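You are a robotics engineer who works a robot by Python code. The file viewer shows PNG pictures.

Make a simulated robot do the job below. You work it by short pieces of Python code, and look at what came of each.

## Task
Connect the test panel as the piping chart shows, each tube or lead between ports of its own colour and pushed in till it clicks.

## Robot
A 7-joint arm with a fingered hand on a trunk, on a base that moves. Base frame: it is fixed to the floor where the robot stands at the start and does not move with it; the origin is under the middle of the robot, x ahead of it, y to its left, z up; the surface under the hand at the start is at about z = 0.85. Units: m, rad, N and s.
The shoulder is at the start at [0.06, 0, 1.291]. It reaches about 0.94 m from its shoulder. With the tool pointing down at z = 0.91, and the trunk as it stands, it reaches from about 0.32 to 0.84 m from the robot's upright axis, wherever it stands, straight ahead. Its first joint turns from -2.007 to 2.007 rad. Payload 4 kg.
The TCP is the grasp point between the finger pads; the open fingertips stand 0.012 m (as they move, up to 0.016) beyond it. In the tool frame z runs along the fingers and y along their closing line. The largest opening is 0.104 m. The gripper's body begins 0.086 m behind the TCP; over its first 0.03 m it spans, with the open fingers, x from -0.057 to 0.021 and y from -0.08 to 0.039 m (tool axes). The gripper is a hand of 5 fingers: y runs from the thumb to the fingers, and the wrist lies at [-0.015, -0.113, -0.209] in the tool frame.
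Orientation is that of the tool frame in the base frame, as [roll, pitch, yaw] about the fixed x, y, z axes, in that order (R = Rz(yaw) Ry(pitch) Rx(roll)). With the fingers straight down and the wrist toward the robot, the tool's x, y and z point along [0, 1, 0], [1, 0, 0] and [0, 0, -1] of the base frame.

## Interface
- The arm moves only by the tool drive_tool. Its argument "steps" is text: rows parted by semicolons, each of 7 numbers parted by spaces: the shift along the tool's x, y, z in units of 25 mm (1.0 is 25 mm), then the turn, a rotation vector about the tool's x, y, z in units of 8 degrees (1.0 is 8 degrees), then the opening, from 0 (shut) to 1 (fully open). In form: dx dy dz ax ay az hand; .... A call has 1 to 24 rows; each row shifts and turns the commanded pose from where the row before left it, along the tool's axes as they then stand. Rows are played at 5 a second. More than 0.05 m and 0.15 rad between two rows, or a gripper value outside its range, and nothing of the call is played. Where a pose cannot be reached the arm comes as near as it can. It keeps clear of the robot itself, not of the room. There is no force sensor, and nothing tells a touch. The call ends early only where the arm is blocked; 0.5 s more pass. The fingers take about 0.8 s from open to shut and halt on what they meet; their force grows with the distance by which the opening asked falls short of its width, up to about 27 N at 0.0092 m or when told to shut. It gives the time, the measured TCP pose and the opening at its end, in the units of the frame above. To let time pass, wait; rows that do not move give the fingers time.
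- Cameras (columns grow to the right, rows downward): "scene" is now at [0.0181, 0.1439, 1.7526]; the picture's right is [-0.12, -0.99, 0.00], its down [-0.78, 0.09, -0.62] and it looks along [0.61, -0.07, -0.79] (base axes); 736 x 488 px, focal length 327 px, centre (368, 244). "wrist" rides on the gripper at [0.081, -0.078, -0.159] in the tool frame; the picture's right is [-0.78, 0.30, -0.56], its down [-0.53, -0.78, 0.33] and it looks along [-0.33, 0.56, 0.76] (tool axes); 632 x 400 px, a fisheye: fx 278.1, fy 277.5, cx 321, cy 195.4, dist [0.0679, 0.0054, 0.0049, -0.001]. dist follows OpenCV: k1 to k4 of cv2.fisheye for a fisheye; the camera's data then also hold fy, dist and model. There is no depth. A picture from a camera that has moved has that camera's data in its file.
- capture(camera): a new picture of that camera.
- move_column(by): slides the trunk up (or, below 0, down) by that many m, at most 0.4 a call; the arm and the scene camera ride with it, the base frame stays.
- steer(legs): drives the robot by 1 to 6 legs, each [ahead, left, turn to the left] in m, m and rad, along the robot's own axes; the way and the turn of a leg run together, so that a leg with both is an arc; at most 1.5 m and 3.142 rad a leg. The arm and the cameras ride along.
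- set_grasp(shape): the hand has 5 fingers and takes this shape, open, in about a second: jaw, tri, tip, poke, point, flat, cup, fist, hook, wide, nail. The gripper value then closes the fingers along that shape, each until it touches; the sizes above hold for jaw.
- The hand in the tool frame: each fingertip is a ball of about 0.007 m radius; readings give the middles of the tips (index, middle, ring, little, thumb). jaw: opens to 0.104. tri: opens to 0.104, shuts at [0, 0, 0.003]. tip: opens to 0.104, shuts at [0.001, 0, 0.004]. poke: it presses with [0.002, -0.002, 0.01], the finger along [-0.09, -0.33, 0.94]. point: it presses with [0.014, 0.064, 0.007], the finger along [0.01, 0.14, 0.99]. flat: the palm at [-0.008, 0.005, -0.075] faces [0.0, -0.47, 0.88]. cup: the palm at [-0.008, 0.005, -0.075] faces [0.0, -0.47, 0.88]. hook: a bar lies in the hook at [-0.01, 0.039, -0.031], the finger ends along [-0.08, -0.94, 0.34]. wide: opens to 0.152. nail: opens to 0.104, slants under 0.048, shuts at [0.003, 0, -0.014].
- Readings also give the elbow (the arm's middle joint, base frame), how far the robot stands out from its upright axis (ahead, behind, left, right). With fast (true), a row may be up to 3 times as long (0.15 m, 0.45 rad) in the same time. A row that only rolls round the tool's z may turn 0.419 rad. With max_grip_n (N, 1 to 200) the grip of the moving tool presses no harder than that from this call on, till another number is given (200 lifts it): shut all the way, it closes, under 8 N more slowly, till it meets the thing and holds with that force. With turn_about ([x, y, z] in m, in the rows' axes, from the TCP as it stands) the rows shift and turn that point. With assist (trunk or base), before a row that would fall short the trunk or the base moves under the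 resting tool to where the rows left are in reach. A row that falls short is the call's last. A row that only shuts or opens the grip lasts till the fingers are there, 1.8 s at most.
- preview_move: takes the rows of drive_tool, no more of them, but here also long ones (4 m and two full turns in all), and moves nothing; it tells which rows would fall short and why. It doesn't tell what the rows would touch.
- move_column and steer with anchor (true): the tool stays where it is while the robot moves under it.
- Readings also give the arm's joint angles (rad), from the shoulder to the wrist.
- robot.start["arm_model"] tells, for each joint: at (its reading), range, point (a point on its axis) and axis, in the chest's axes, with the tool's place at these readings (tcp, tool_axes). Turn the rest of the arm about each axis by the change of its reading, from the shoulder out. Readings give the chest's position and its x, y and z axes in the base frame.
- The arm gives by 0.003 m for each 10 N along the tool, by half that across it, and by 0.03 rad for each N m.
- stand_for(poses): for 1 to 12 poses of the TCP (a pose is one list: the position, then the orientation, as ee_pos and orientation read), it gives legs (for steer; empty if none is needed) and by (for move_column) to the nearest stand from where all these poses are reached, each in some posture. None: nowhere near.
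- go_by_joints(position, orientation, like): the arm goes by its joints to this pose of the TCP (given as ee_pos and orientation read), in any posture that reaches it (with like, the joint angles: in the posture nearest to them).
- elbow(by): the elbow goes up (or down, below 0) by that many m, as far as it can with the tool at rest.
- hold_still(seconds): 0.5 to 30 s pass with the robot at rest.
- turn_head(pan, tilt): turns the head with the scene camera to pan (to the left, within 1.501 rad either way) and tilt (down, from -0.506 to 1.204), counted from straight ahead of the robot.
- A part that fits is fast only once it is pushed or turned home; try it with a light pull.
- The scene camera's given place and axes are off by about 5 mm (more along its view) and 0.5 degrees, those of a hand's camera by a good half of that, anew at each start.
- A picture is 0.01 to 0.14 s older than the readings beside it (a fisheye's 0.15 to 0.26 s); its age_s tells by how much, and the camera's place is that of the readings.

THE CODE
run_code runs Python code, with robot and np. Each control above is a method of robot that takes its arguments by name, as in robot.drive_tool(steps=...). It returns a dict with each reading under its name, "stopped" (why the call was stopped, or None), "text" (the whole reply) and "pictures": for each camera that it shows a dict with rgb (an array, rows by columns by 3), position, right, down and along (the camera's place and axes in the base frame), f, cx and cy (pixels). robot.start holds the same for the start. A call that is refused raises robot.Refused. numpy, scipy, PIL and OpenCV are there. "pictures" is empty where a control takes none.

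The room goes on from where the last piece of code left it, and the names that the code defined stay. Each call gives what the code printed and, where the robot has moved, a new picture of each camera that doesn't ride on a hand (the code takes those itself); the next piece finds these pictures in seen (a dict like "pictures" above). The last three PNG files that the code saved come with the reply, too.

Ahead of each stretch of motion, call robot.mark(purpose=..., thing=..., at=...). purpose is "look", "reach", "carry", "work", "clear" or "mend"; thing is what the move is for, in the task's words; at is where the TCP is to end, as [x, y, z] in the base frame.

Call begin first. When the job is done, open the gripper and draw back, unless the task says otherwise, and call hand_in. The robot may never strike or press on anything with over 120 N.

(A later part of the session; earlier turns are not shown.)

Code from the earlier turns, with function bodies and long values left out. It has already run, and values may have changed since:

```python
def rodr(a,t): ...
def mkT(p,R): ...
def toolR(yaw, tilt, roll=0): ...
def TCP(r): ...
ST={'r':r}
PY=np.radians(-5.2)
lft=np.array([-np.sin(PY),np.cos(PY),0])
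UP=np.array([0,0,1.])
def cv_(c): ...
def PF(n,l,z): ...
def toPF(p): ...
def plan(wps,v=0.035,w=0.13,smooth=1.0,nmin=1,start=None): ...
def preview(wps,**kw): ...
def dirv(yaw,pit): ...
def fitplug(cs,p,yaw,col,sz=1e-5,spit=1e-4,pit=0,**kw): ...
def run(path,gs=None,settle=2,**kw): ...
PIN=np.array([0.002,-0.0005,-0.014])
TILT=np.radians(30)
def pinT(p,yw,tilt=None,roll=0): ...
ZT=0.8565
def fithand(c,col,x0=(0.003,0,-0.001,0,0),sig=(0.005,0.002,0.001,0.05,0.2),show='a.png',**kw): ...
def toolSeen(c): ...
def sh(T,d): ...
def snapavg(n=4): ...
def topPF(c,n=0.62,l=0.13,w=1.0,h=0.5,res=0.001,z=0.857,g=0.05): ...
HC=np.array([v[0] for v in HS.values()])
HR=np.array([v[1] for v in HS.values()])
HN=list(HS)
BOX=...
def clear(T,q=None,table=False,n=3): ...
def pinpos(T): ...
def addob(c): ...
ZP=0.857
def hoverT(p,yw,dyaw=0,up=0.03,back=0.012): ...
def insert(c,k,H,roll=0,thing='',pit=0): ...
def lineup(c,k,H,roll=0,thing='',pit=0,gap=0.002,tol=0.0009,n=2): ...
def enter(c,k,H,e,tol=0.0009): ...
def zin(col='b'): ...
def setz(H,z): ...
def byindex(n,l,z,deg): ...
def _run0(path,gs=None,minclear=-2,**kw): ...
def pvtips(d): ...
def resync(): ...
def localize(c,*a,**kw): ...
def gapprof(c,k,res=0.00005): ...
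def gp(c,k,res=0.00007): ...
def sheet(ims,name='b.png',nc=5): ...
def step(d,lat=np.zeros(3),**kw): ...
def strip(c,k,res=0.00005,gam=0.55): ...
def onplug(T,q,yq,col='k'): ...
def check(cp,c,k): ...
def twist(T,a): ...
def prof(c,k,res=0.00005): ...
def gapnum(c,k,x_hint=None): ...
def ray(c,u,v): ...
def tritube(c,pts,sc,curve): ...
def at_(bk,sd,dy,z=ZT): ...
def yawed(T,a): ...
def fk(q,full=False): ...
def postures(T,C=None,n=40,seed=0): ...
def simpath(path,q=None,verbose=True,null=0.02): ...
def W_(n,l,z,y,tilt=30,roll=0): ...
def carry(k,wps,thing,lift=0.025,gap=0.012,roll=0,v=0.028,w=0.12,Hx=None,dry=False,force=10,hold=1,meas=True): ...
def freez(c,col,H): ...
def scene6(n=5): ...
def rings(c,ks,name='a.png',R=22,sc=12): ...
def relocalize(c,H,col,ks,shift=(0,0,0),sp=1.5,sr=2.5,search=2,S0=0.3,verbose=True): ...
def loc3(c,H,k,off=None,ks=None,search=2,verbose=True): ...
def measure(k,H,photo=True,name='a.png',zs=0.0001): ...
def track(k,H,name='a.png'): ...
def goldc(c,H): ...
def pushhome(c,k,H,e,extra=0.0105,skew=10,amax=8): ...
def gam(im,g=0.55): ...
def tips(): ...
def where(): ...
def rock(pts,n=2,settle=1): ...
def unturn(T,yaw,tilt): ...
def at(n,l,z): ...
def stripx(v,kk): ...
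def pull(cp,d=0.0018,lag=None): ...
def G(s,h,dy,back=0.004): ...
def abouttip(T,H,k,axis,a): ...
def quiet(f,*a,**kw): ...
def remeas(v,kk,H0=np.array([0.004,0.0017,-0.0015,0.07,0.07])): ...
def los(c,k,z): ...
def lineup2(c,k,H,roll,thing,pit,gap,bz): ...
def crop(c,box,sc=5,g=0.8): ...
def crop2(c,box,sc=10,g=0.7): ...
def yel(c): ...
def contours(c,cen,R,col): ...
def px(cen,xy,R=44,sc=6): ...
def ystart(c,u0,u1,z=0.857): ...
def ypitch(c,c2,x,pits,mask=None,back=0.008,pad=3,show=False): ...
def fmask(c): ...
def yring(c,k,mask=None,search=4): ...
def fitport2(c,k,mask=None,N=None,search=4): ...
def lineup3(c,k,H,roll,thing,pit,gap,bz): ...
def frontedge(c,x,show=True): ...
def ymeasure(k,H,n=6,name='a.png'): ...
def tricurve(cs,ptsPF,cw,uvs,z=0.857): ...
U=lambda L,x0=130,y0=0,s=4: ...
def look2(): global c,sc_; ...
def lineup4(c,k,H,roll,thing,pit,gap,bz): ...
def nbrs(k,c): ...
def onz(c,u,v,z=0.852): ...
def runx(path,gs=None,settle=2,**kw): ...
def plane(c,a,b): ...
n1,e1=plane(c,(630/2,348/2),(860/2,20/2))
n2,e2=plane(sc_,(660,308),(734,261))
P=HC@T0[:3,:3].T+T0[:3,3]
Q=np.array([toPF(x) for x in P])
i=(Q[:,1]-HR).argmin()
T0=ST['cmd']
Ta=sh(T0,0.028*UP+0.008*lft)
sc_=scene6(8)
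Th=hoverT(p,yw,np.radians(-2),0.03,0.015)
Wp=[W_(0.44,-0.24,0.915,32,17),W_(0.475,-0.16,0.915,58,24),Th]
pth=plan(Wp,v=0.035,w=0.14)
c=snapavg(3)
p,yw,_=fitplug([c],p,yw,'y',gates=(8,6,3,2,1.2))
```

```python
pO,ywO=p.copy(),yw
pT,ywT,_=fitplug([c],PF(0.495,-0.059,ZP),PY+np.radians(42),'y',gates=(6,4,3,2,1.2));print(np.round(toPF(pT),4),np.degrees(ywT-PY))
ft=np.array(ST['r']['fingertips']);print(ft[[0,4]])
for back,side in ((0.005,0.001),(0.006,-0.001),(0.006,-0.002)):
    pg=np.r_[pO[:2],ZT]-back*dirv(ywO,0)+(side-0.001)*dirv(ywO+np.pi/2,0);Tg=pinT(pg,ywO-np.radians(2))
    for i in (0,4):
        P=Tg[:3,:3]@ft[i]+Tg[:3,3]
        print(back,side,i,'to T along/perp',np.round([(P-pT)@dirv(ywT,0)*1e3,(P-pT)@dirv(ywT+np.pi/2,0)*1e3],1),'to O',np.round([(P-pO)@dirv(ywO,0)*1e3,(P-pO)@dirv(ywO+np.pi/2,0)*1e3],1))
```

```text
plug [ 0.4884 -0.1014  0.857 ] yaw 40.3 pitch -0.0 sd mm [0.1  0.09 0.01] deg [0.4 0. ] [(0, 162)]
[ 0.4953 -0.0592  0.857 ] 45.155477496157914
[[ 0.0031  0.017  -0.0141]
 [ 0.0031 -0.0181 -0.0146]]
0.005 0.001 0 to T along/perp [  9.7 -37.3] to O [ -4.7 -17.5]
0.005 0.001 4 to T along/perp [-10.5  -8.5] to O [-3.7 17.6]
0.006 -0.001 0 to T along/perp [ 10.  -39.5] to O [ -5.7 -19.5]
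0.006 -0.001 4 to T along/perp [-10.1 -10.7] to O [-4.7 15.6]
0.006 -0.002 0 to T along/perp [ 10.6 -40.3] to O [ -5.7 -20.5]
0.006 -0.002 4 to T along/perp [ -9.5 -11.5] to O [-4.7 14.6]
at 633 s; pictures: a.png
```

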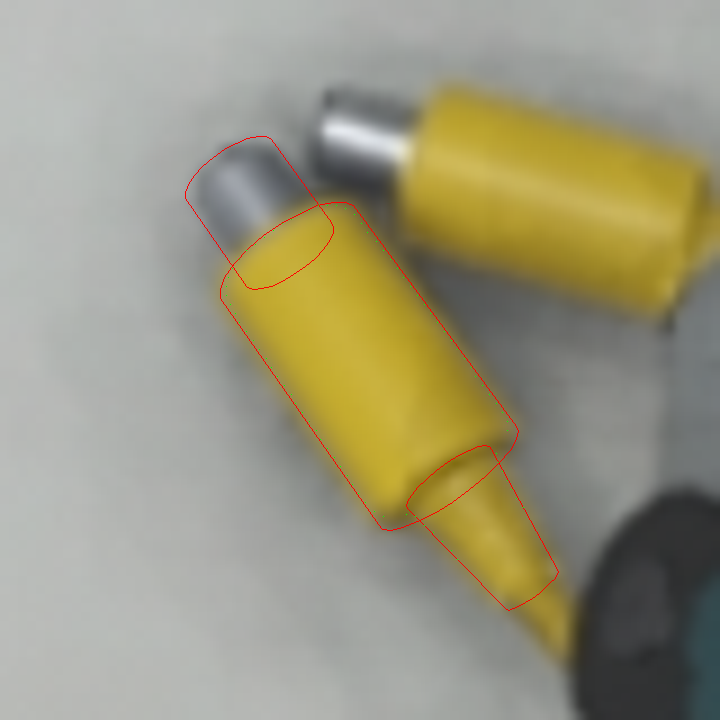

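```python
print([(n_,np.round((HC[i]-PIN)@toolR(0,TILT).T*1000,1).tolist(),HR[i]) for i,n_ in enumerate(HN) if n_[0] in 'ti'])
def plugdist(P,pc,yw_):
    d=dirv(yw_,0);a=(P-pc)@d;r=np.linalg.norm(P-pc-a[...,None]*d,axis=-1)
    prof=np.array([(0.0204,0),(0.0204,0.0043),(0.0114,0.0043),(0.0114,0.0066),(-0.0114,0.0066),(-0.0114,0.0043),(-0.022,0.0023),(-0.06,0.002)])
    t=np.linspace(0,len(prof)-1,400);pa=np.interp(t,np.arange(len(prof)),prof[:,0]);pr=np.interp(t,np.arange(len(prof)),prof[:,1])
    return np.hypot(a[...,None]-pa,r[...,None]-pr).min(-1)
tip=ft[4];tip2=HC[HN.index('tIP')]+[0,0.002,0];seg=np.linspace(tip,tip2,12);rad=np.linspace(0.007,0.008,12)
for back in (0.005,0.007):
  for dz in (0.012,0.009,0.006,0.003,0):
    row=[]
    for s_ in (0,-0.002,-0.004,-0.006,-0.008,-0.01,-0.012):
        pg=np.r_[pO[:2],ZP+dz]-back*dirv(ywO,0)+s_*dirv(ywO+np.pi/2,0);Tg=pinT(pg,ywO-np.radians(2));P=seg@Tg[:3,:3].T+Tg[:3,3]
        row.append('%5.1f/%5.1f'%((plugdist(P,pT,ywT)-rad).min()*1e3,(plugdist(P,pO,ywO)-rad).min()*1e3))
    print(back,dz,' '.join(row))
```

```text
[('iDIP', [-2.5, -29.5, 4.3], np.float64(0.0075)), ('iPIP', [-9.6, -49.5, 18.7], np.float64(0.009)), ('iMCP', [-23.5, -40.5, 48.8], np.float64(0.012)), ('tIP', [-4.5, 34.5, 7.8], np.float64(0.009)), ('tMCP', [-19.6, 44.5, 36.0], np.float64(0.014)), ('tB', [-32.9, 29.5, 63.0], np.float64(0.019))]
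0.005 0.012   2.0/  8.3   2.8/  6.7   3.6/  5.2   4.5/  3.9   5.3/  2.6   6.1/  1.5   7.0/  0.6
0.005 0.009  -0.5/  6.6   0.3/  4.9   1.2/  3.3   2.0/  1.7   2.8/  0.3   3.7/ -1.0   4.5/ -2.1
0.005 0.006  -2.8/  5.3  -2.0/  3.5  -1.2/  1.7  -0.3/ -0.0   0.5/ -1.7   1.4/ -3.2   2.2/ -4.6
0.005 0.003  -4.7/  4.4  -4.0/  2.5  -3.2/  0.6  -2.4/ -1.3  -1.5/ -3.2  -0.7/ -5.0   0.1/ -6.7
0.005 0  -5.8/  4.0  -5.3/  2.0  -4.6/  0.0  -3.8/ -2.0  -3.1/ -4.0  -2.4/ -6.0  -1.6/ -6.6
0.007 0.012   2.7/  8.3   3.6/  6.7   4.4/  5.2   5.2/  3.9   6.1/  2.6   6.9/  1.5   7.8/  0.6
0.007 0.009   0.4/  6.6   1.2/  4.9   2.1/  3.3   2.9/  1.7   3.8/  0.3   4.6/ -1.0   5.5/ -2.1
0.007 0.006  -1.7/  5.3  -0.8/  3.5   0.0/  1.7   0.9/ -0.0   1.7/ -1.7   2.5/ -3.2   3.4/ -4.6
0.007 0.003  -3.2/  4.4  -2.5/  2.5  -1.7/  0.6  -0.9/ -1.3  -0.1/ -3.2   0.7/ -5.0   1.5/ -6.7
0.007 0  -4.1/  4.0  -3.4/  2.0  -2.8/  0.0  -2.1/ -2.0  -1.4/ -4.0  -0.7/ -6.0   0.0/ -6.6
at 633 s; pictures: none, as the robot has not moved
```

```python
b=(toolSeen(c)[:3,3]-c['cmd'][:3,3]);b=np.clip(b*0.8,-0.003,0.003);b[2]=0;print(b)
def OT(back,s_,z): return sh(pinT(np.r_[pO[:2],z]-back*dirv(ywO,0)+s_*dirv(ywO+np.pi/2,0),ywO-np.radians(2)),-b)
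Wp=[OT(0.021,-0.002,0.870),OT(0.021,-0.005,0.8585),OT(0.0195,-0.022,0.8585)]
for T in Wp:
    P=seg@T[:3,:3].T+T[:3,3]+b;print('%5.1f/%5.1f'%((plugdist(P,pT,ywT)-rad).min()*1e3,(plugdist(P,pO,ywO)-rad).min()*1e3))
robot.mark(purpose='reach',thing='yellow lead plug for GATE',at=OT(0.005,-0.012,ZT)[:3,3].tolist())
run(plan(Wp,v=0.007,smooth=0.5),settle=1)
c=snapavg(3);print(np.round(toPF(pinpos(TCP(ST['r']))),4));crop2(c,(210,160,400,320),6,0.8).save('b.png')
```

```text
[-0.0009  0.0002  0.    ]
 12.9/  9.6
  5.5/  2.9
 15.0/ -5.9
t 635.1 tcp [ 0.5229 -0.1353  0.8458] err mm [-0.7 -1.   0.4] deg [-0.08 -0.16  0.16] open 0.0193 q [ 1.8   1.51  0.98  1.57 -0.47  0.48 -0.64] stopped None
[ 0.5311 -0.0952  0.8589]
at 635 s; pictures: scene, b.png
```

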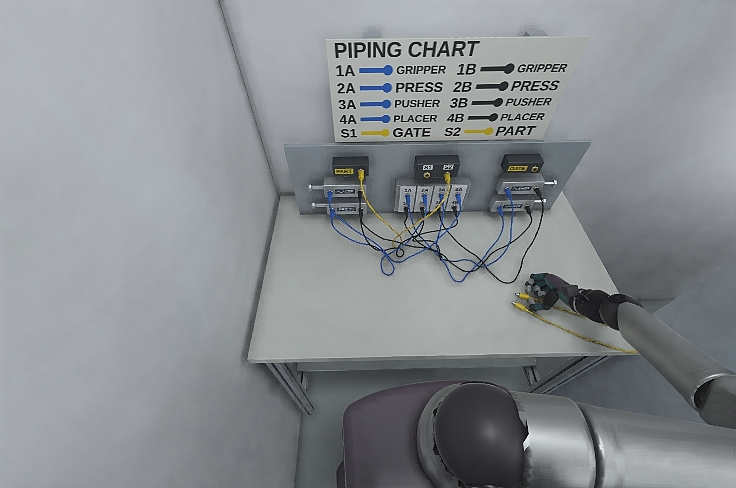

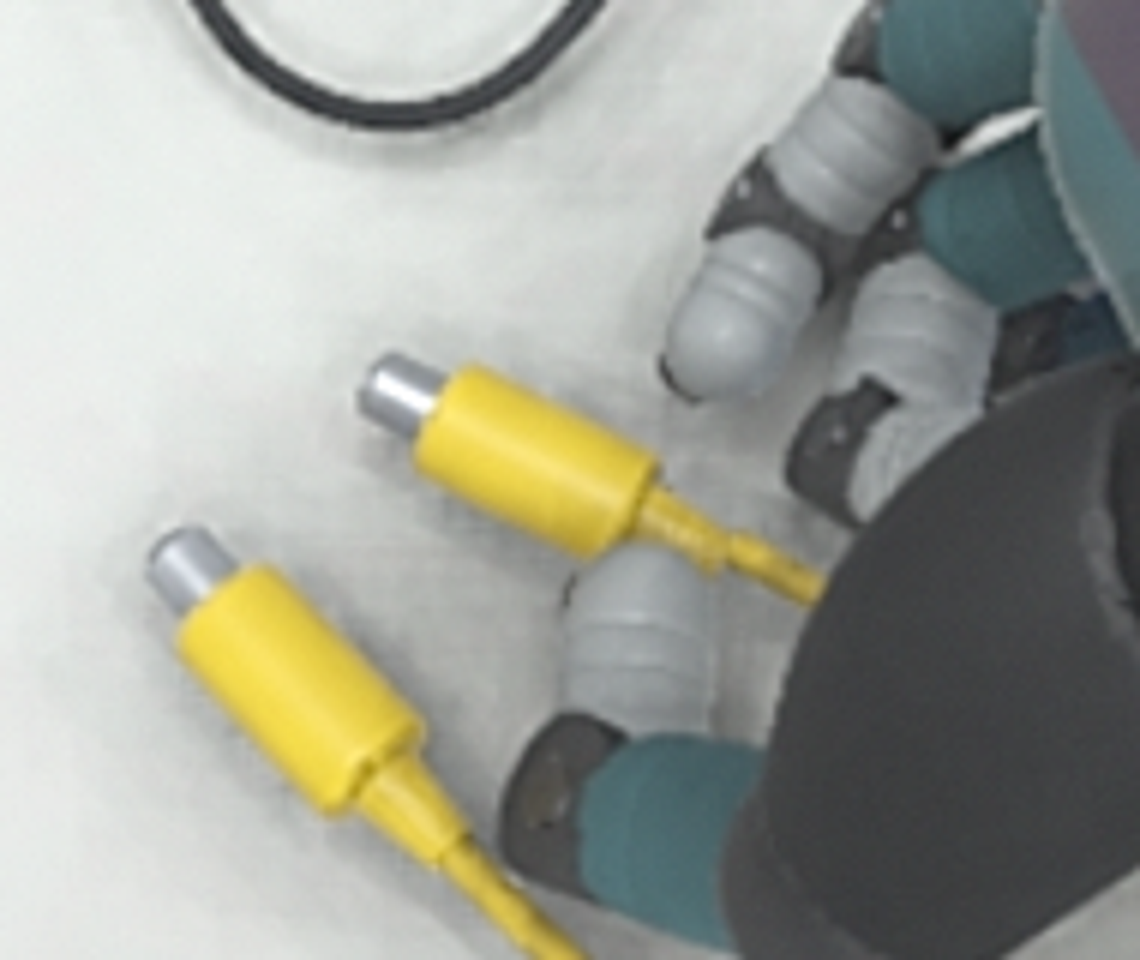

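```python
pT,ywT,_=fitplug([c],pT,ywT,'y',gates=(6,4,3,2,1.2),show='b.png');print(np.round(toPF(pT),4),np.degrees(ywT-PY))
p,yw,_=fitplug([c],pO-0.016*dirv(ywO+np.pi/2,0),ywO-np.radians(8),'y',gates=(8,6,3,2,1.2));print(np.round(toPF(p),4),np.degrees(yw-PY))
for back,s_,dy in ((0.005,0,-2),(0.006,-0.002,-2),(0.006,-0.003,2),(0.006,-0.003,5)):
    Tg=pinT(np.r_[p[:2],ZT]-back*dirv(yw,0)+s_*dirv(yw+np.pi/2,0),yw+np.radians(dy));P=seg@Tg[:3,:3].T+Tg[:3,3]
    print(back,s_,dy,'%5.1f/%5.1f'%((plugdist(P,pT,ywT)-rad).min()*1e3,(plugdist(P,p,yw)-rad).min()*1e3),np.round(toPF(pinpos(Tg)),4))
```

```text
plug [ 0.4858 -0.0971  0.857 ] yaw 62.7 pitch 0.0 sd mm [3.39 5.9  0.01] deg [2.6 0. ] [(0, 26)]
[ 0.4924 -0.0552  0.857 ] 67.62632216058563
plug [ 0.5223 -0.1247  0.857 ] yaw 65.4 pitch 0.0 sd mm [0.07 0.09 0.01] deg [0.4 0. ] [(0, 180)]
[ 0.5311 -0.0796  0.857 ] 70.29638891560481
0.005 0 -2   2.4/  4.0 [ 0.5294 -0.0843  0.8565]
0.006 -0.002 -2   4.4/  2.0 [ 0.5309 -0.0859  0.8565]
0.006 -0.003 2   6.8/  1.0 [ 0.5319 -0.0863  0.8565]
0.006 -0.003 5   7.8/  1.0 [ 0.5319 -0.0863  0.8565]
at 635 s; pictures: b.png, a.png
```

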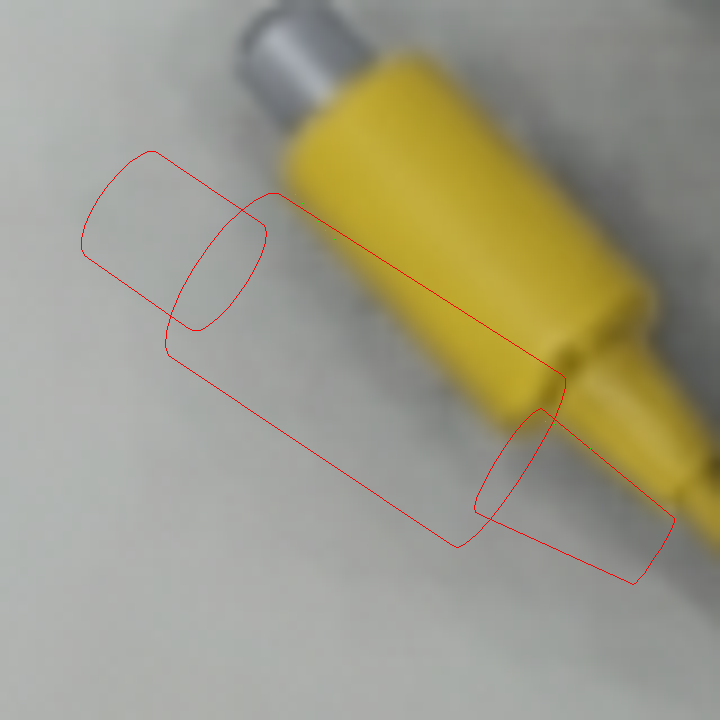

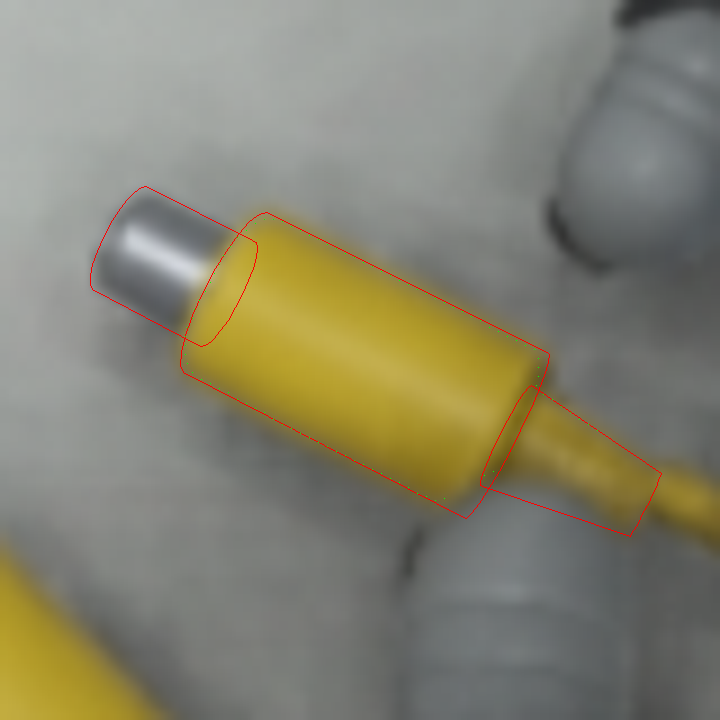

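```python
a=PF(*onz(c,247.5-.4,258.3-.4,ZP));b_=PF(*onz(c,272-.4,287.5-.4,ZP))
pT=(a+b_)/2;ywT=np.arctan2(*(a-b_)[[1,0]])
pT,ywT,_=fitplug([c],pT,ywT,'y',gates=(6,4,3,2,1.2),show='b.png');print(np.round(toPF(pT),4),np.degrees(ywT-PY))
for back,s_,dy in ((0.005,0,-2),(0.006,-0.002,-2),(0.006,-0.003,2),(0.006,-0.003,5),(0.006,-0.006,2),(0.006,-0.009,2)):
    Tg=pinT(np.r_[p[:2],ZT]-back*dirv(yw,0)+s_*dirv(yw+np.pi/2,0),yw+np.radians(dy));P=seg@Tg[:3,:3].T+Tg[:3,3]
    print(back,s_,dy,'%5.1f/%5.1f'%((plugdist(P,pT,ywT)-rad).min()*1e3,(plugdist(P,p,yw)-rad).min()*1e3),np.round(toPF(pinpos(Tg)),4))
Ts=toolSeen(c);P=seg@Ts[:3,:3].T+Ts[:3,3];print('now %5.1f/%5.1f'%((plugdist(P,pT,ywT)-rad).min()*1e3,(plugdist(P,p,yw)-rad).min()*1e3),np.round(toPF(pinpos(Ts)),4))
```

```text
plug [ 0.4951 -0.1026  0.857 ] yaw 48.2 pitch -0.0 sd mm [0.07 0.07 0.01] deg [0.3 0. ] [(0, 192)]
[ 0.502  -0.0599  0.857 ] 53.13954523190904
0.005 0 -2  -2.8/  4.0 [ 0.5294 -0.0843  0.8565]
0.006 -0.002 -2  -1.3/  2.0 [ 0.5309 -0.0859  0.8565]
0.006 -0.003 2   1.0/  1.0 [ 0.5319 -0.0863  0.8565]
0.006 -0.003 5   2.5/  1.0 [ 0.5319 -0.0863  0.8565]
0.006 -0.006 2   2.4/ -2.0 [ 0.5347 -0.0873  0.8565]
0.006 -0.009 2   4.2/ -5.0 [ 0.5375 -0.0883  0.8565]
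now  10.4/  1.7 [ 0.5311 -0.0966  0.859 ]
at 635 s; pictures: b.png
```

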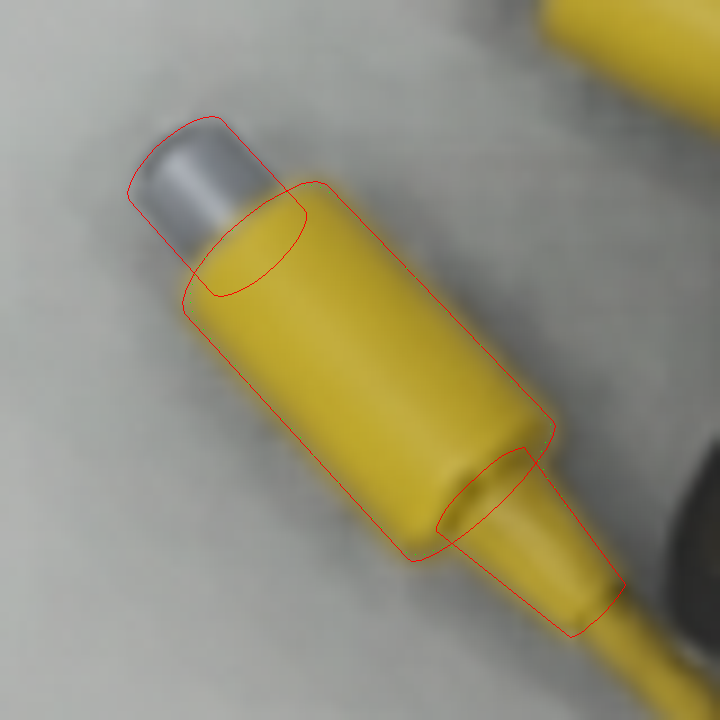

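```python
b=(toolSeen(c)[:3,3]-c['cmd'][:3,3]);b=np.clip(b*0.8,-0.003,0.003);b[2]=0;print(b)
def OT(back,s_,z,dy): return sh(pinT(np.r_[p[:2],z]-back*dirv(yw,0)+s_*dirv(yw+np.pi/2,0),yw+np.radians(dy)),-b)
Wp=[OT(0.0135,-0.0015,0.8585,5),OT(0.0065,-0.0015,0.858,1),OT(0.0055,-0.0015,ZT-0.0008,0)]
for T in Wp:
    P=seg@T[:3,:3].T+T[:3,3]+b;print('%5.1f/%5.1f'%((plugdist(P,pT,ywT)-rad).min()*1e3,(plugdist(P,p,yw)-rad).min()*1e3))
robot.mark(purpose='reach',thing='yellow lead plug for GATE',at=Wp[-1][:3,3].tolist())
run(plan(Wp,v=0.006,w=0.08,smooth=0.5),settle=1);Tg=Wp[-1]
c1=snapavg(3);print(np.round(toPF(pinpos(TCP(ST['r']))),4));crop2(c1,(210,160,400,320),6,0.8).save('b.png')
p2,yw2,_=fitplug([c1],p,yw,'y',gates=(6,3,2,1.2));Ts=toolSeen(c1);d_=pinpos(Ts)-p2;print('pinch rel plug',np.round([d_@dirv(yw2,0)*1e3,d_@dirv(yw2+np.pi/2,0)*1e3,d_[2]*1e3],1),np.degrees(yw2-PY))
```

```text
[-0.0006 -0.0019  0.    ]
  5.0/  3.1
  1.0/  2.6
 -1.2/  2.5
t 636.6 tcp [ 0.5257 -0.124   0.8447] err mm [ 1.  -0.2  2.1] deg [ 0.1  -0.24 -0.41] open 0.02 q [ 1.8   1.45  0.91  1.7  -0.44  0.25 -0.52] stopped None
[ 0.532  -0.0834  0.8578]
plug [ 0.5226 -0.1234  0.857 ] yaw 62.2 pitch -0.0 sd mm [0.07 0.09 0.01] deg [0.4 0. ] [(0, 188)]
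pinch rel plug [-6.3 -2.8 -0.5] 67.0879569462294
at 637 s; pictures: scene, b.png, a.png
```

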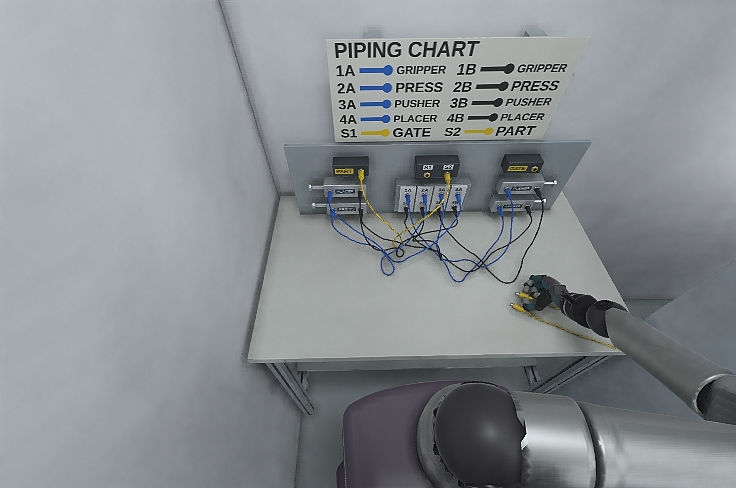

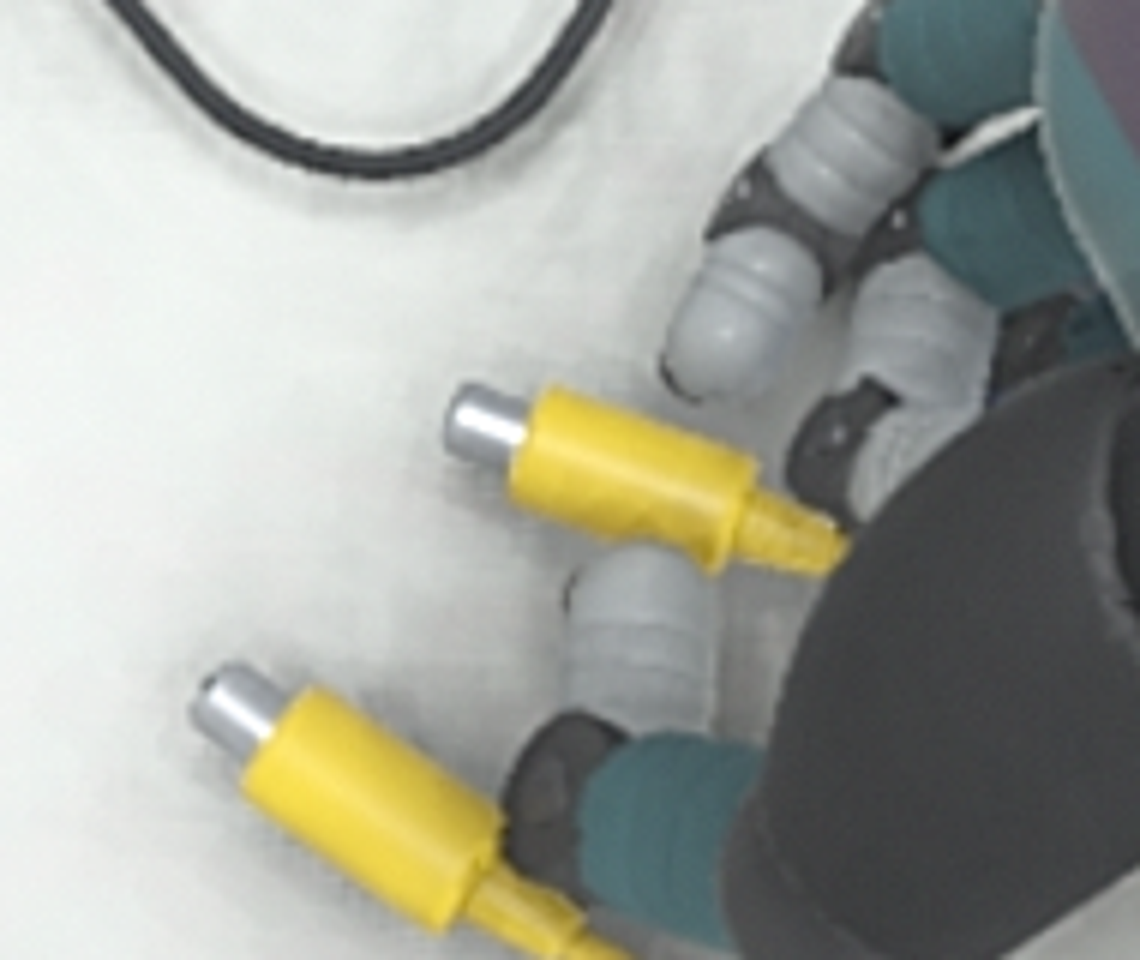

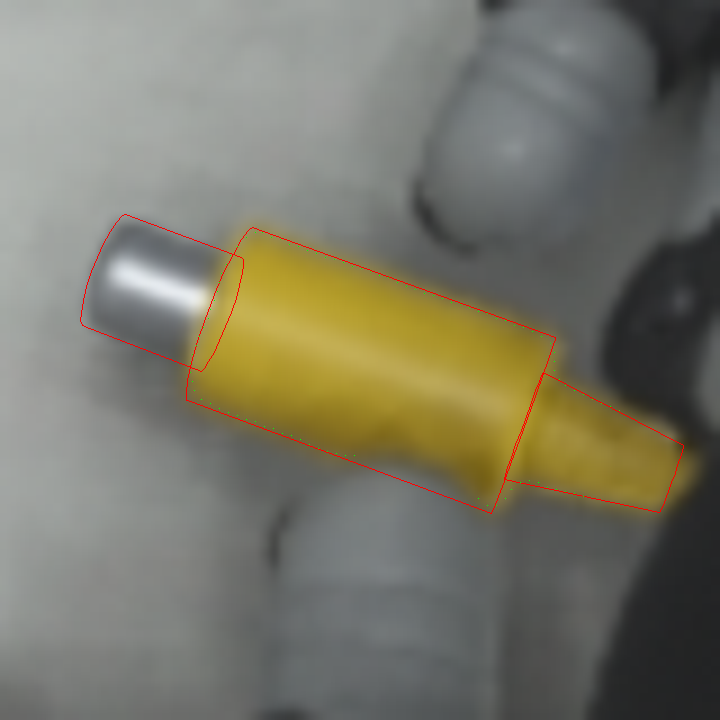

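```python
p,yw=p2,yw2
T1=sh(ST['cmd'],0.001*dirv(yw,0)+0.0015*dirv(yw+np.pi/2,0));P_=pinpos(T1);R_=rodr(UP,np.radians(-3))@T1[:3,:3];T1=mkT(P_-R_@PIN,R_)
run([T1,T1,T1],[0.19,0.19,0.0],settle=0,max_grip_n=5)
c=snapavg(3);print(tips());crop2(c,(210,160,400,320),6,0.8).save('b.png')
```

```text
t 638.0 tcp [ 0.5229 -0.1235  0.8448] err mm [-1.1 -1.1  2.2] deg [-0.09 -0.21 -0.07] open 0.0116 q [ 1.8   1.44  0.9   1.73 -0.43  0.19 -0.49] stopped None
[[1.4, -12.0, 0.2], [0.1, 15.7, 1.0]]
at 638 s; pictures: scene, b.png
```

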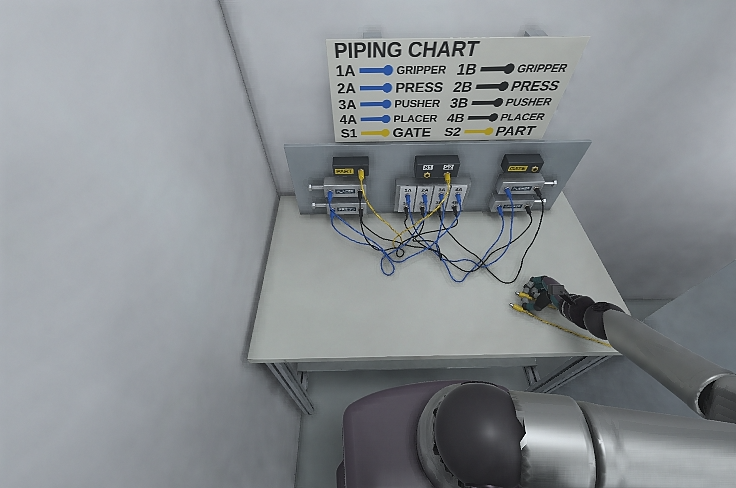

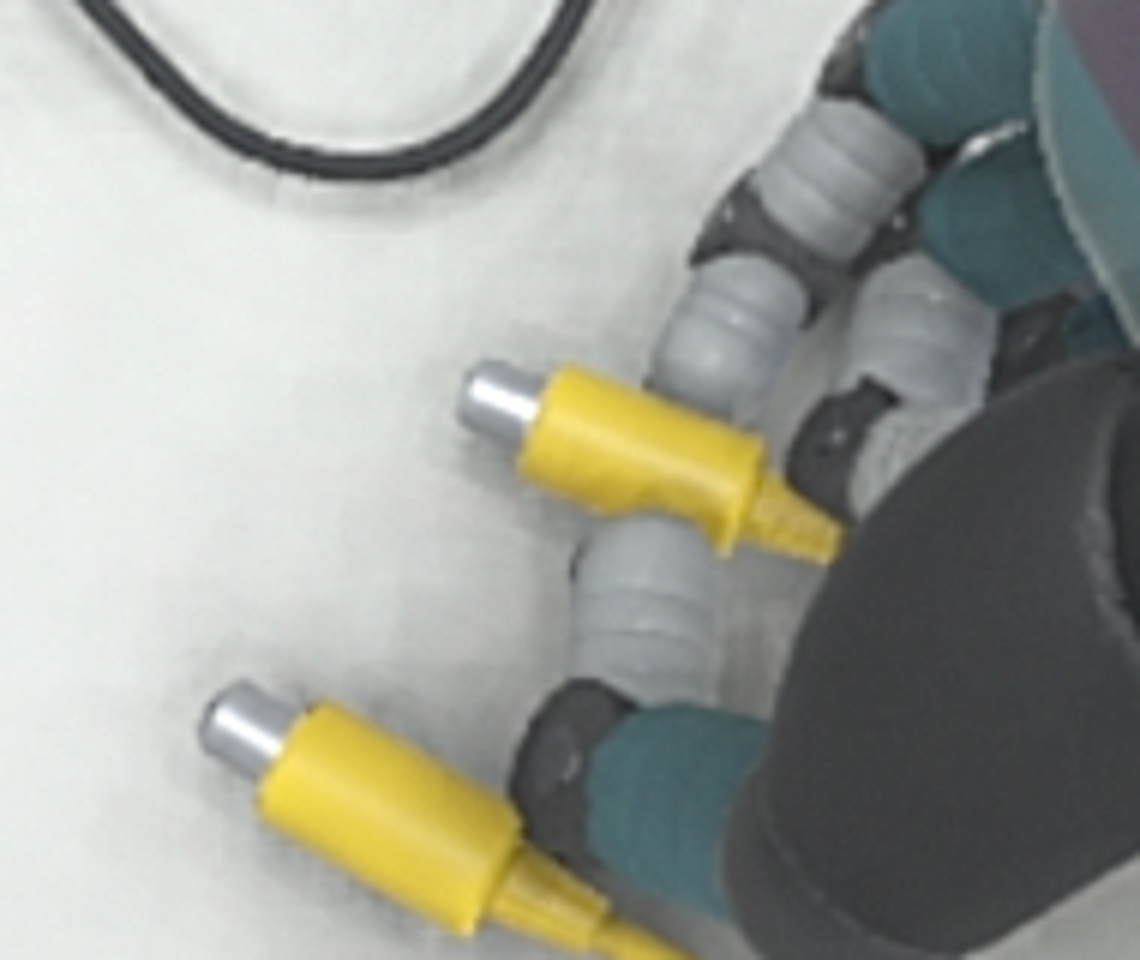

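```python
k='GATE';ROLL=0;ST.pop('seenoff',None)
x=fithand(c,'y',x0=np.array([0.005,0.001,-0.0008,np.radians(2),0]),sig=(0.005,0.003,0.0001,0.2,0.02),show=None,gates=(8,6,3,2,1.2))
H=np.array([0.005,0.001,-0.0008,np.radians(3),np.radians(6)])
WP=[(W_(0,0,0,45,30),0.555,-0.115,0.925),(W_(0,0,0,15,30),0.615,-0.135,1.0),(W_(0,0,0,0,27),0.69,-0.125,1.065)]
path=carry(k,WP,'yellow lead plug for GATE',lift=0.025,Hx=H,roll=ROLL,w=0.12,force=12,hold=2,meas=False,dry=True)
qs=simpath(path,null=0)
```

```text
in hand mm [ 6.1 -0.8 -0.8] yaw,pitch [-5.4 -0.6] sd [0.1 0.1 0.1] [0.6 1. ] tip [26.4 -2.7 -1. ] [(0, 175)] tips [[1.4, -12.0, 0.2], [0.1, 15.7, 1.0]]
end clear [(7, 'GATE', 'tIP'), (19, 'chart', 'cam'), (53, 'PUSH', 'iDIP')]
[(35, 'GATE', 'tIP', 18), (47, 'chart', 'cam', 18), (67, 'PUSH', 'iDIP', 18)] 19
every row is in reach

[ 0.53  -0.082  0.86 ] [ 1.8   1.42  0.89  1.74 -0.42  0.19 -0.49] dq 0.01 err 0.0000 [(185, 'partition', 'elbow')]
[ 0.53  -0.082  0.868] [ 1.8   1.4   0.9   1.75 -0.42  0.19 -0.48] dq 0.02 err 0.0000 [(186, 'partition', 'elbow')]
[ 0.53  -0.082  0.877] [ 1.8   1.38  0.91  1.76 -0.41  0.2  -0.47] dq 0.02 err 0.0000 [(188, 'partition', 'elbow')]
[ 0.533 -0.086  0.883] [ 1.79  1.35  0.89  1.78 -0.39  0.15 -0.43] dq 0.05 err 0.0000 [(189, 'partition', 'elbow')]
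[ 0.54  -0.095  0.896] [ 1.76  1.28  0.87  1.81 -0.33  0.06 -0.35] dq 0.09 err 0.0000 [(190, 'plugGRIPb', 'iPIP')]
[ 0.547 -0.105  0.91 ] [ 1.72  1.2   0.83  1.84 -0.26 -0.03 -0.26] dq 0.10 err 0.0000 [(187, 'plugGRIPb', 'iPIP')]
[ 0.556 -0.113  0.925] [ 1.66  1.12  0.78  1.87 -0.17 -0.12 -0.18] dq 0.09 err 0.0000 [(183, 'plugGRIPb', 'iPIP')]
[ 0.568 -0.119  0.941] [ 1.57  1.03  0.72  1.89 -0.05 -0.2  -0.11] dq 0.12 err 0.0000 [(177, 'plugPUSHb', 'iPIP')]
[ 0.581 -0.124  0.957] [ 1.46  0.94  0.65  1.9   0.09 -0.26 -0.04] dq 0.14 err 0.0000 [(168, 'plugPUSHb', 'iPIP')]
[ 0.594 -0.128  0.974] [ 1.34  0.86  0.56  1.9   0.25 -0.3   0.01] dq 0.16 err 0.0000 [(161, 'plugPUSHb', 'iPIP')]
[ 0.607 -0.132  0.99 ] [ 1.19  0.79  0.45  1.89  0.44 -0.31  0.03] dq 0.19 err 0.0000 [(153, 'plugPUSHb', 'iDIP')]
[ 0.624 -0.133  1.007] [ 1.    0.72  0.3   1.85  0.68 -0.29  0.  ] dq 0.23 err 0.0000 [(141, 'plugPUSHb', 'iDIP')]
[ 0.643 -0.131  1.024] [ 0.76  0.68  0.07  1.8   0.99 -0.23 -0.11] dq 0.31 err 0.0000 [(127, 'plugPUSHb', 'iDIP')]
[ 0.663 -0.129  1.042] [ 0.46  0.69 -0.24  1.73  1.59 -0.14 -0.5 ] dq 0.60 err 0.0000 [(116, 'plugPUSHb', 'iDIP')]
[ 0.684 -0.126  1.057] [ 0.48  0.69 -0.15  1.65  1.97 -0.28 -0.85] dq 0.38 err 0.0000 [(106, 'plugPUSHb', 'iDIP')]
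[ 0.709 -0.124  1.065] [ 0.5   0.72 -0.06  1.55  2.07 -0.42 -0.95] dq 0.14 err 0.0000 [(95, 'plugPUSHb', 'iDIP')]
[ 0.735 -0.122  1.067] [ 0.51  0.77 -0.01  1.43  2.13 -0.53 -1.02] dq 0.12 err 0.0000 [(72, 'GATE', 'tIP')]
[ 0.759 -0.12   1.067] [ 0.5   0.83  0.03  1.31  2.17 -0.61 -1.07] dq 0.11 err 0.0000 [(47, 'GATE', 'tIP')]
[ 0.771 -0.12   1.066] [ 0.5   0.86  0.04  1.26  2.18 -0.64 -1.09] dq 0.05 err 0.0000 [(35, 'GATE', 'tIP')]
at 638 s; pictures: scene
```

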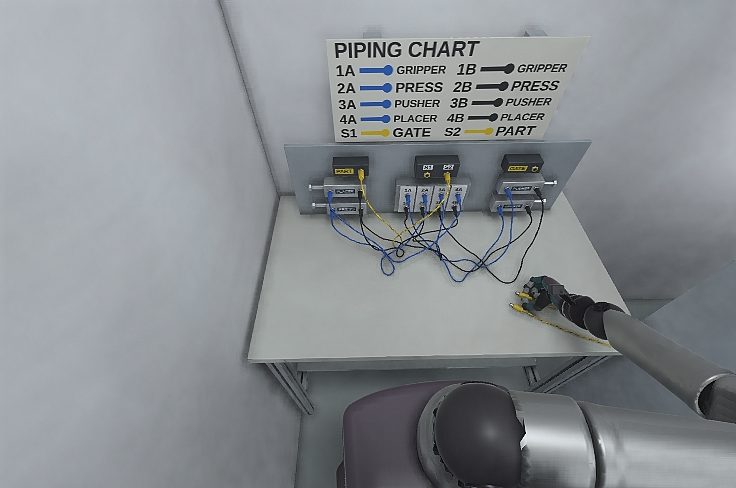

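```python
H=np.array([0.0055,0.0,-0.0008,np.radians(0),np.radians(6)])
for WP in ([(W_(0,0,0,35,30),0.555,-0.115,0.92),(W_(0,0,0,2,30),0.63,-0.135,0.985),(W_(0,0,0,0,28),0.71,-0.125,1.05)],
           [(W_(0,0,0,35,24),0.555,-0.115,0.92),(W_(0,0,0,2,20),0.63,-0.135,0.985),(W_(0,0,0,0,22),0.71,-0.125,1.05)],
           [(W_(0,0,0,35,24),0.555,-0.11,0.92),(W_(0,0,0,2,20),0.64,-0.11,0.99),(W_(0,0,0,0,22),0.715,-0.118,1.05)]):
    path=carry(k,WP,'',lift=0.025,Hx=H,roll=ROLL,w=0.12,dry=True)
    for nl in (0,0.02):
        qs=np.array(simpath(path,null=nl,verbose=False));print(np.round(np.abs(np.diff(qs,axis=0)).max(1),2),np.round(qs[-1],2))
```

```text
end clear [(9, 'GATE', 'tIP'), (24, 'chart', 'cam'), (53, 'PUSH', 'iDIP')]
[(37, 'GATE', 'tIP', 19), (52, 'chart', 'cam', 19), (66, 'PUSH', 'iDIP', 19)] 20
every row is in reach

[0.02 0.02 0.05 0.11 0.11 0.11 0.11 0.14 0.17 0.19 0.22 0.24 0.22 0.2  0.19 0.17 0.16 0.11 0.05] [ 0.73  0.89  0.41  1.28  1.87 -0.74 -1.01]
[0.07 0.06 0.05 0.1  0.13 0.16 0.18 0.18 0.18 0.21 0.22 0.22 0.21 0.22 0.2  0.15 0.15 0.12 0.07] [-0.01  1.06 -0.92  1.28  0.52  0.48  1.08]
end clear [(9, 'GATE', 'tIP'), (24, 'chart', 'cam'), (53, 'PUSH', 'iDIP')]
[(37, 'GATE', 'tIP', 19), (52, 'chart', 'cam', 19), (66, 'PUSH', 'iDIP', 19)] 20
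every row is in reach

[0.02 0.02 0.06 0.12 0.12 0.11 0.14 0.17 0.21 0.25 0.33 0.48 0.4  0.13 0.09 0.07 0.08 0.08 0.05] [ 0.54  0.85  0.08  1.28  2.16 -0.6  -1.12]
[0.07 0.06 0.06 0.11 0.14 0.17 0.18 0.18 0.22 0.24 0.27 0.31 0.21 0.12 0.11 0.1  0.09 0.08 0.05] [ 0.01  1.04 -0.89  1.28  0.46  0.47  1.12]
end clear [(9, 'GATE', 'tIP'), (24, 'chart', 'cam'), (53, 'PUSH', 'iDIP')]
[(37, 'GATE', 'tIP', 19), (52, 'chart', 'cam', 19), (66, 'PUSH', 'iDIP', 19)] 20
every row is in reach

[0.02 0.02 0.06 0.12 0.12 0.11 0.13 0.17 0.21 0.26 0.32 0.44 0.35 0.14 0.1  0.08 0.09 0.08 0.05] [ 0.57  0.85  0.13  1.28  2.11 -0.62 -1.1 ]
[0.07 0.06 0.06 0.11 0.14 0.17 0.17 0.19 0.23 0.25 0.28 0.33 0.25 0.14 0.11 0.1  0.09 0.08 0.05] [ 0.    1.04 -0.89  1.28  0.46  0.47  1.11]
at 638 s; pictures: scene
```

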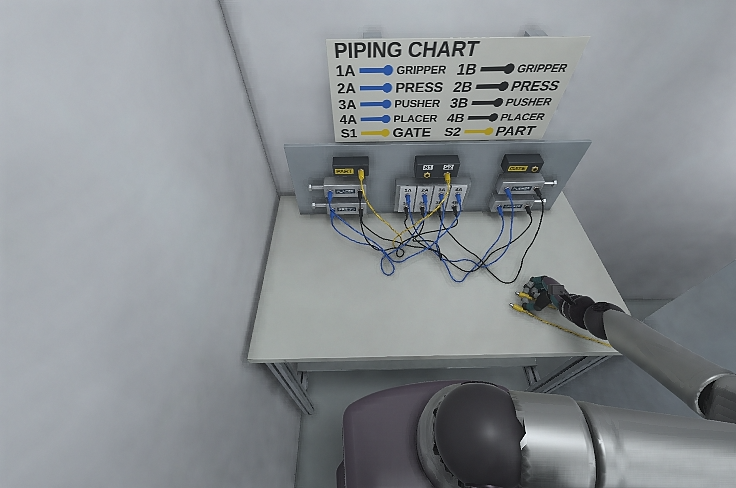

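```python
WP=[(W_(0,0,0,35,30),0.555,-0.115,0.92),(W_(0,0,0,2,30),0.63,-0.135,0.985),(W_(0,0,0,0,28),0.71,-0.125,1.05)]
carry(k,WP,'yellow lead plug for GATE',lift=0.025,Hx=H,roll=ROLL,w=0.12,force=12,hold=2,meas=False)
c=snapavg(3);x=fithand(c,'y',x0=H,sig=(0.005,0.003,0.0001,0.2,0.1),show=None,gates=(8,6,3,2,1.2));x[2]=H[2]
crop2(c,(0,0,632,400),2,0.8).save('c.png')
c,H,e=ymeasure(k,x)
```

```text
end clear [(9, 'GATE', 'tIP'), (24, 'chart', 'cam'), (53, 'PUSH', 'iDIP')]
[(37, 'GATE', 'tIP', 19), (52, 'chart', 'cam', 19), (66, 'PUSH', 'iDIP', 19)] 20
every row is in reach

t 643.8 tcp [ 0.7609 -0.1844  1.0529] err mm [-0.8  1.3  0.9] deg [-0.03  0.05 -0.15] open 0.0077 q [ 0.78  0.9   0.49  1.29  1.81 -0.78 -1.  ] stopped None
in hand mm [ 6.9  0.9 -0.8] yaw,pitch [1.1 7.5] sd [0.2 0.1 0.1] [0.8 1.6] tip [27.1  1.2  1.8] [(0, 169)] tips [[1.8, -10.6, 1.6], [0.5, 13.7, 1.9]]
in hand mm [ 6.7  0.9 -0.8] yaw,pitch [0.5 6.2] sd [0.1 0.1 0.1] [0.4 0.2] tip [27.   1.   1.4] [(0, 168)] tips [[1.8, -10.6, 1.6], [0.5, 13.7, 1.9]]
sag -0.22 pitch 6.2
loc [-1.1 -0.2 -0.2  0.3 -1.9  0.2] {'GATE': ([-0.1, -0.0], 0.18)}
tip rel. port (n,l,z) mm [-11.3   2.8   0.6] dir yaw,pitch [0.5 0.3] seen-cmd [-0.5  1.8  0.7] [-0.05 -0.07  0.  ]
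('read', [-39.2, 1.2, 2.3], 'cmd', [-38.3, -0.0, 1.4], 'tips', [[1.8, -10.6, 1.6], [0.5, 13.7, 1.9]])
at 644 s; pictures: scene, c.png, a.png, b.png
```

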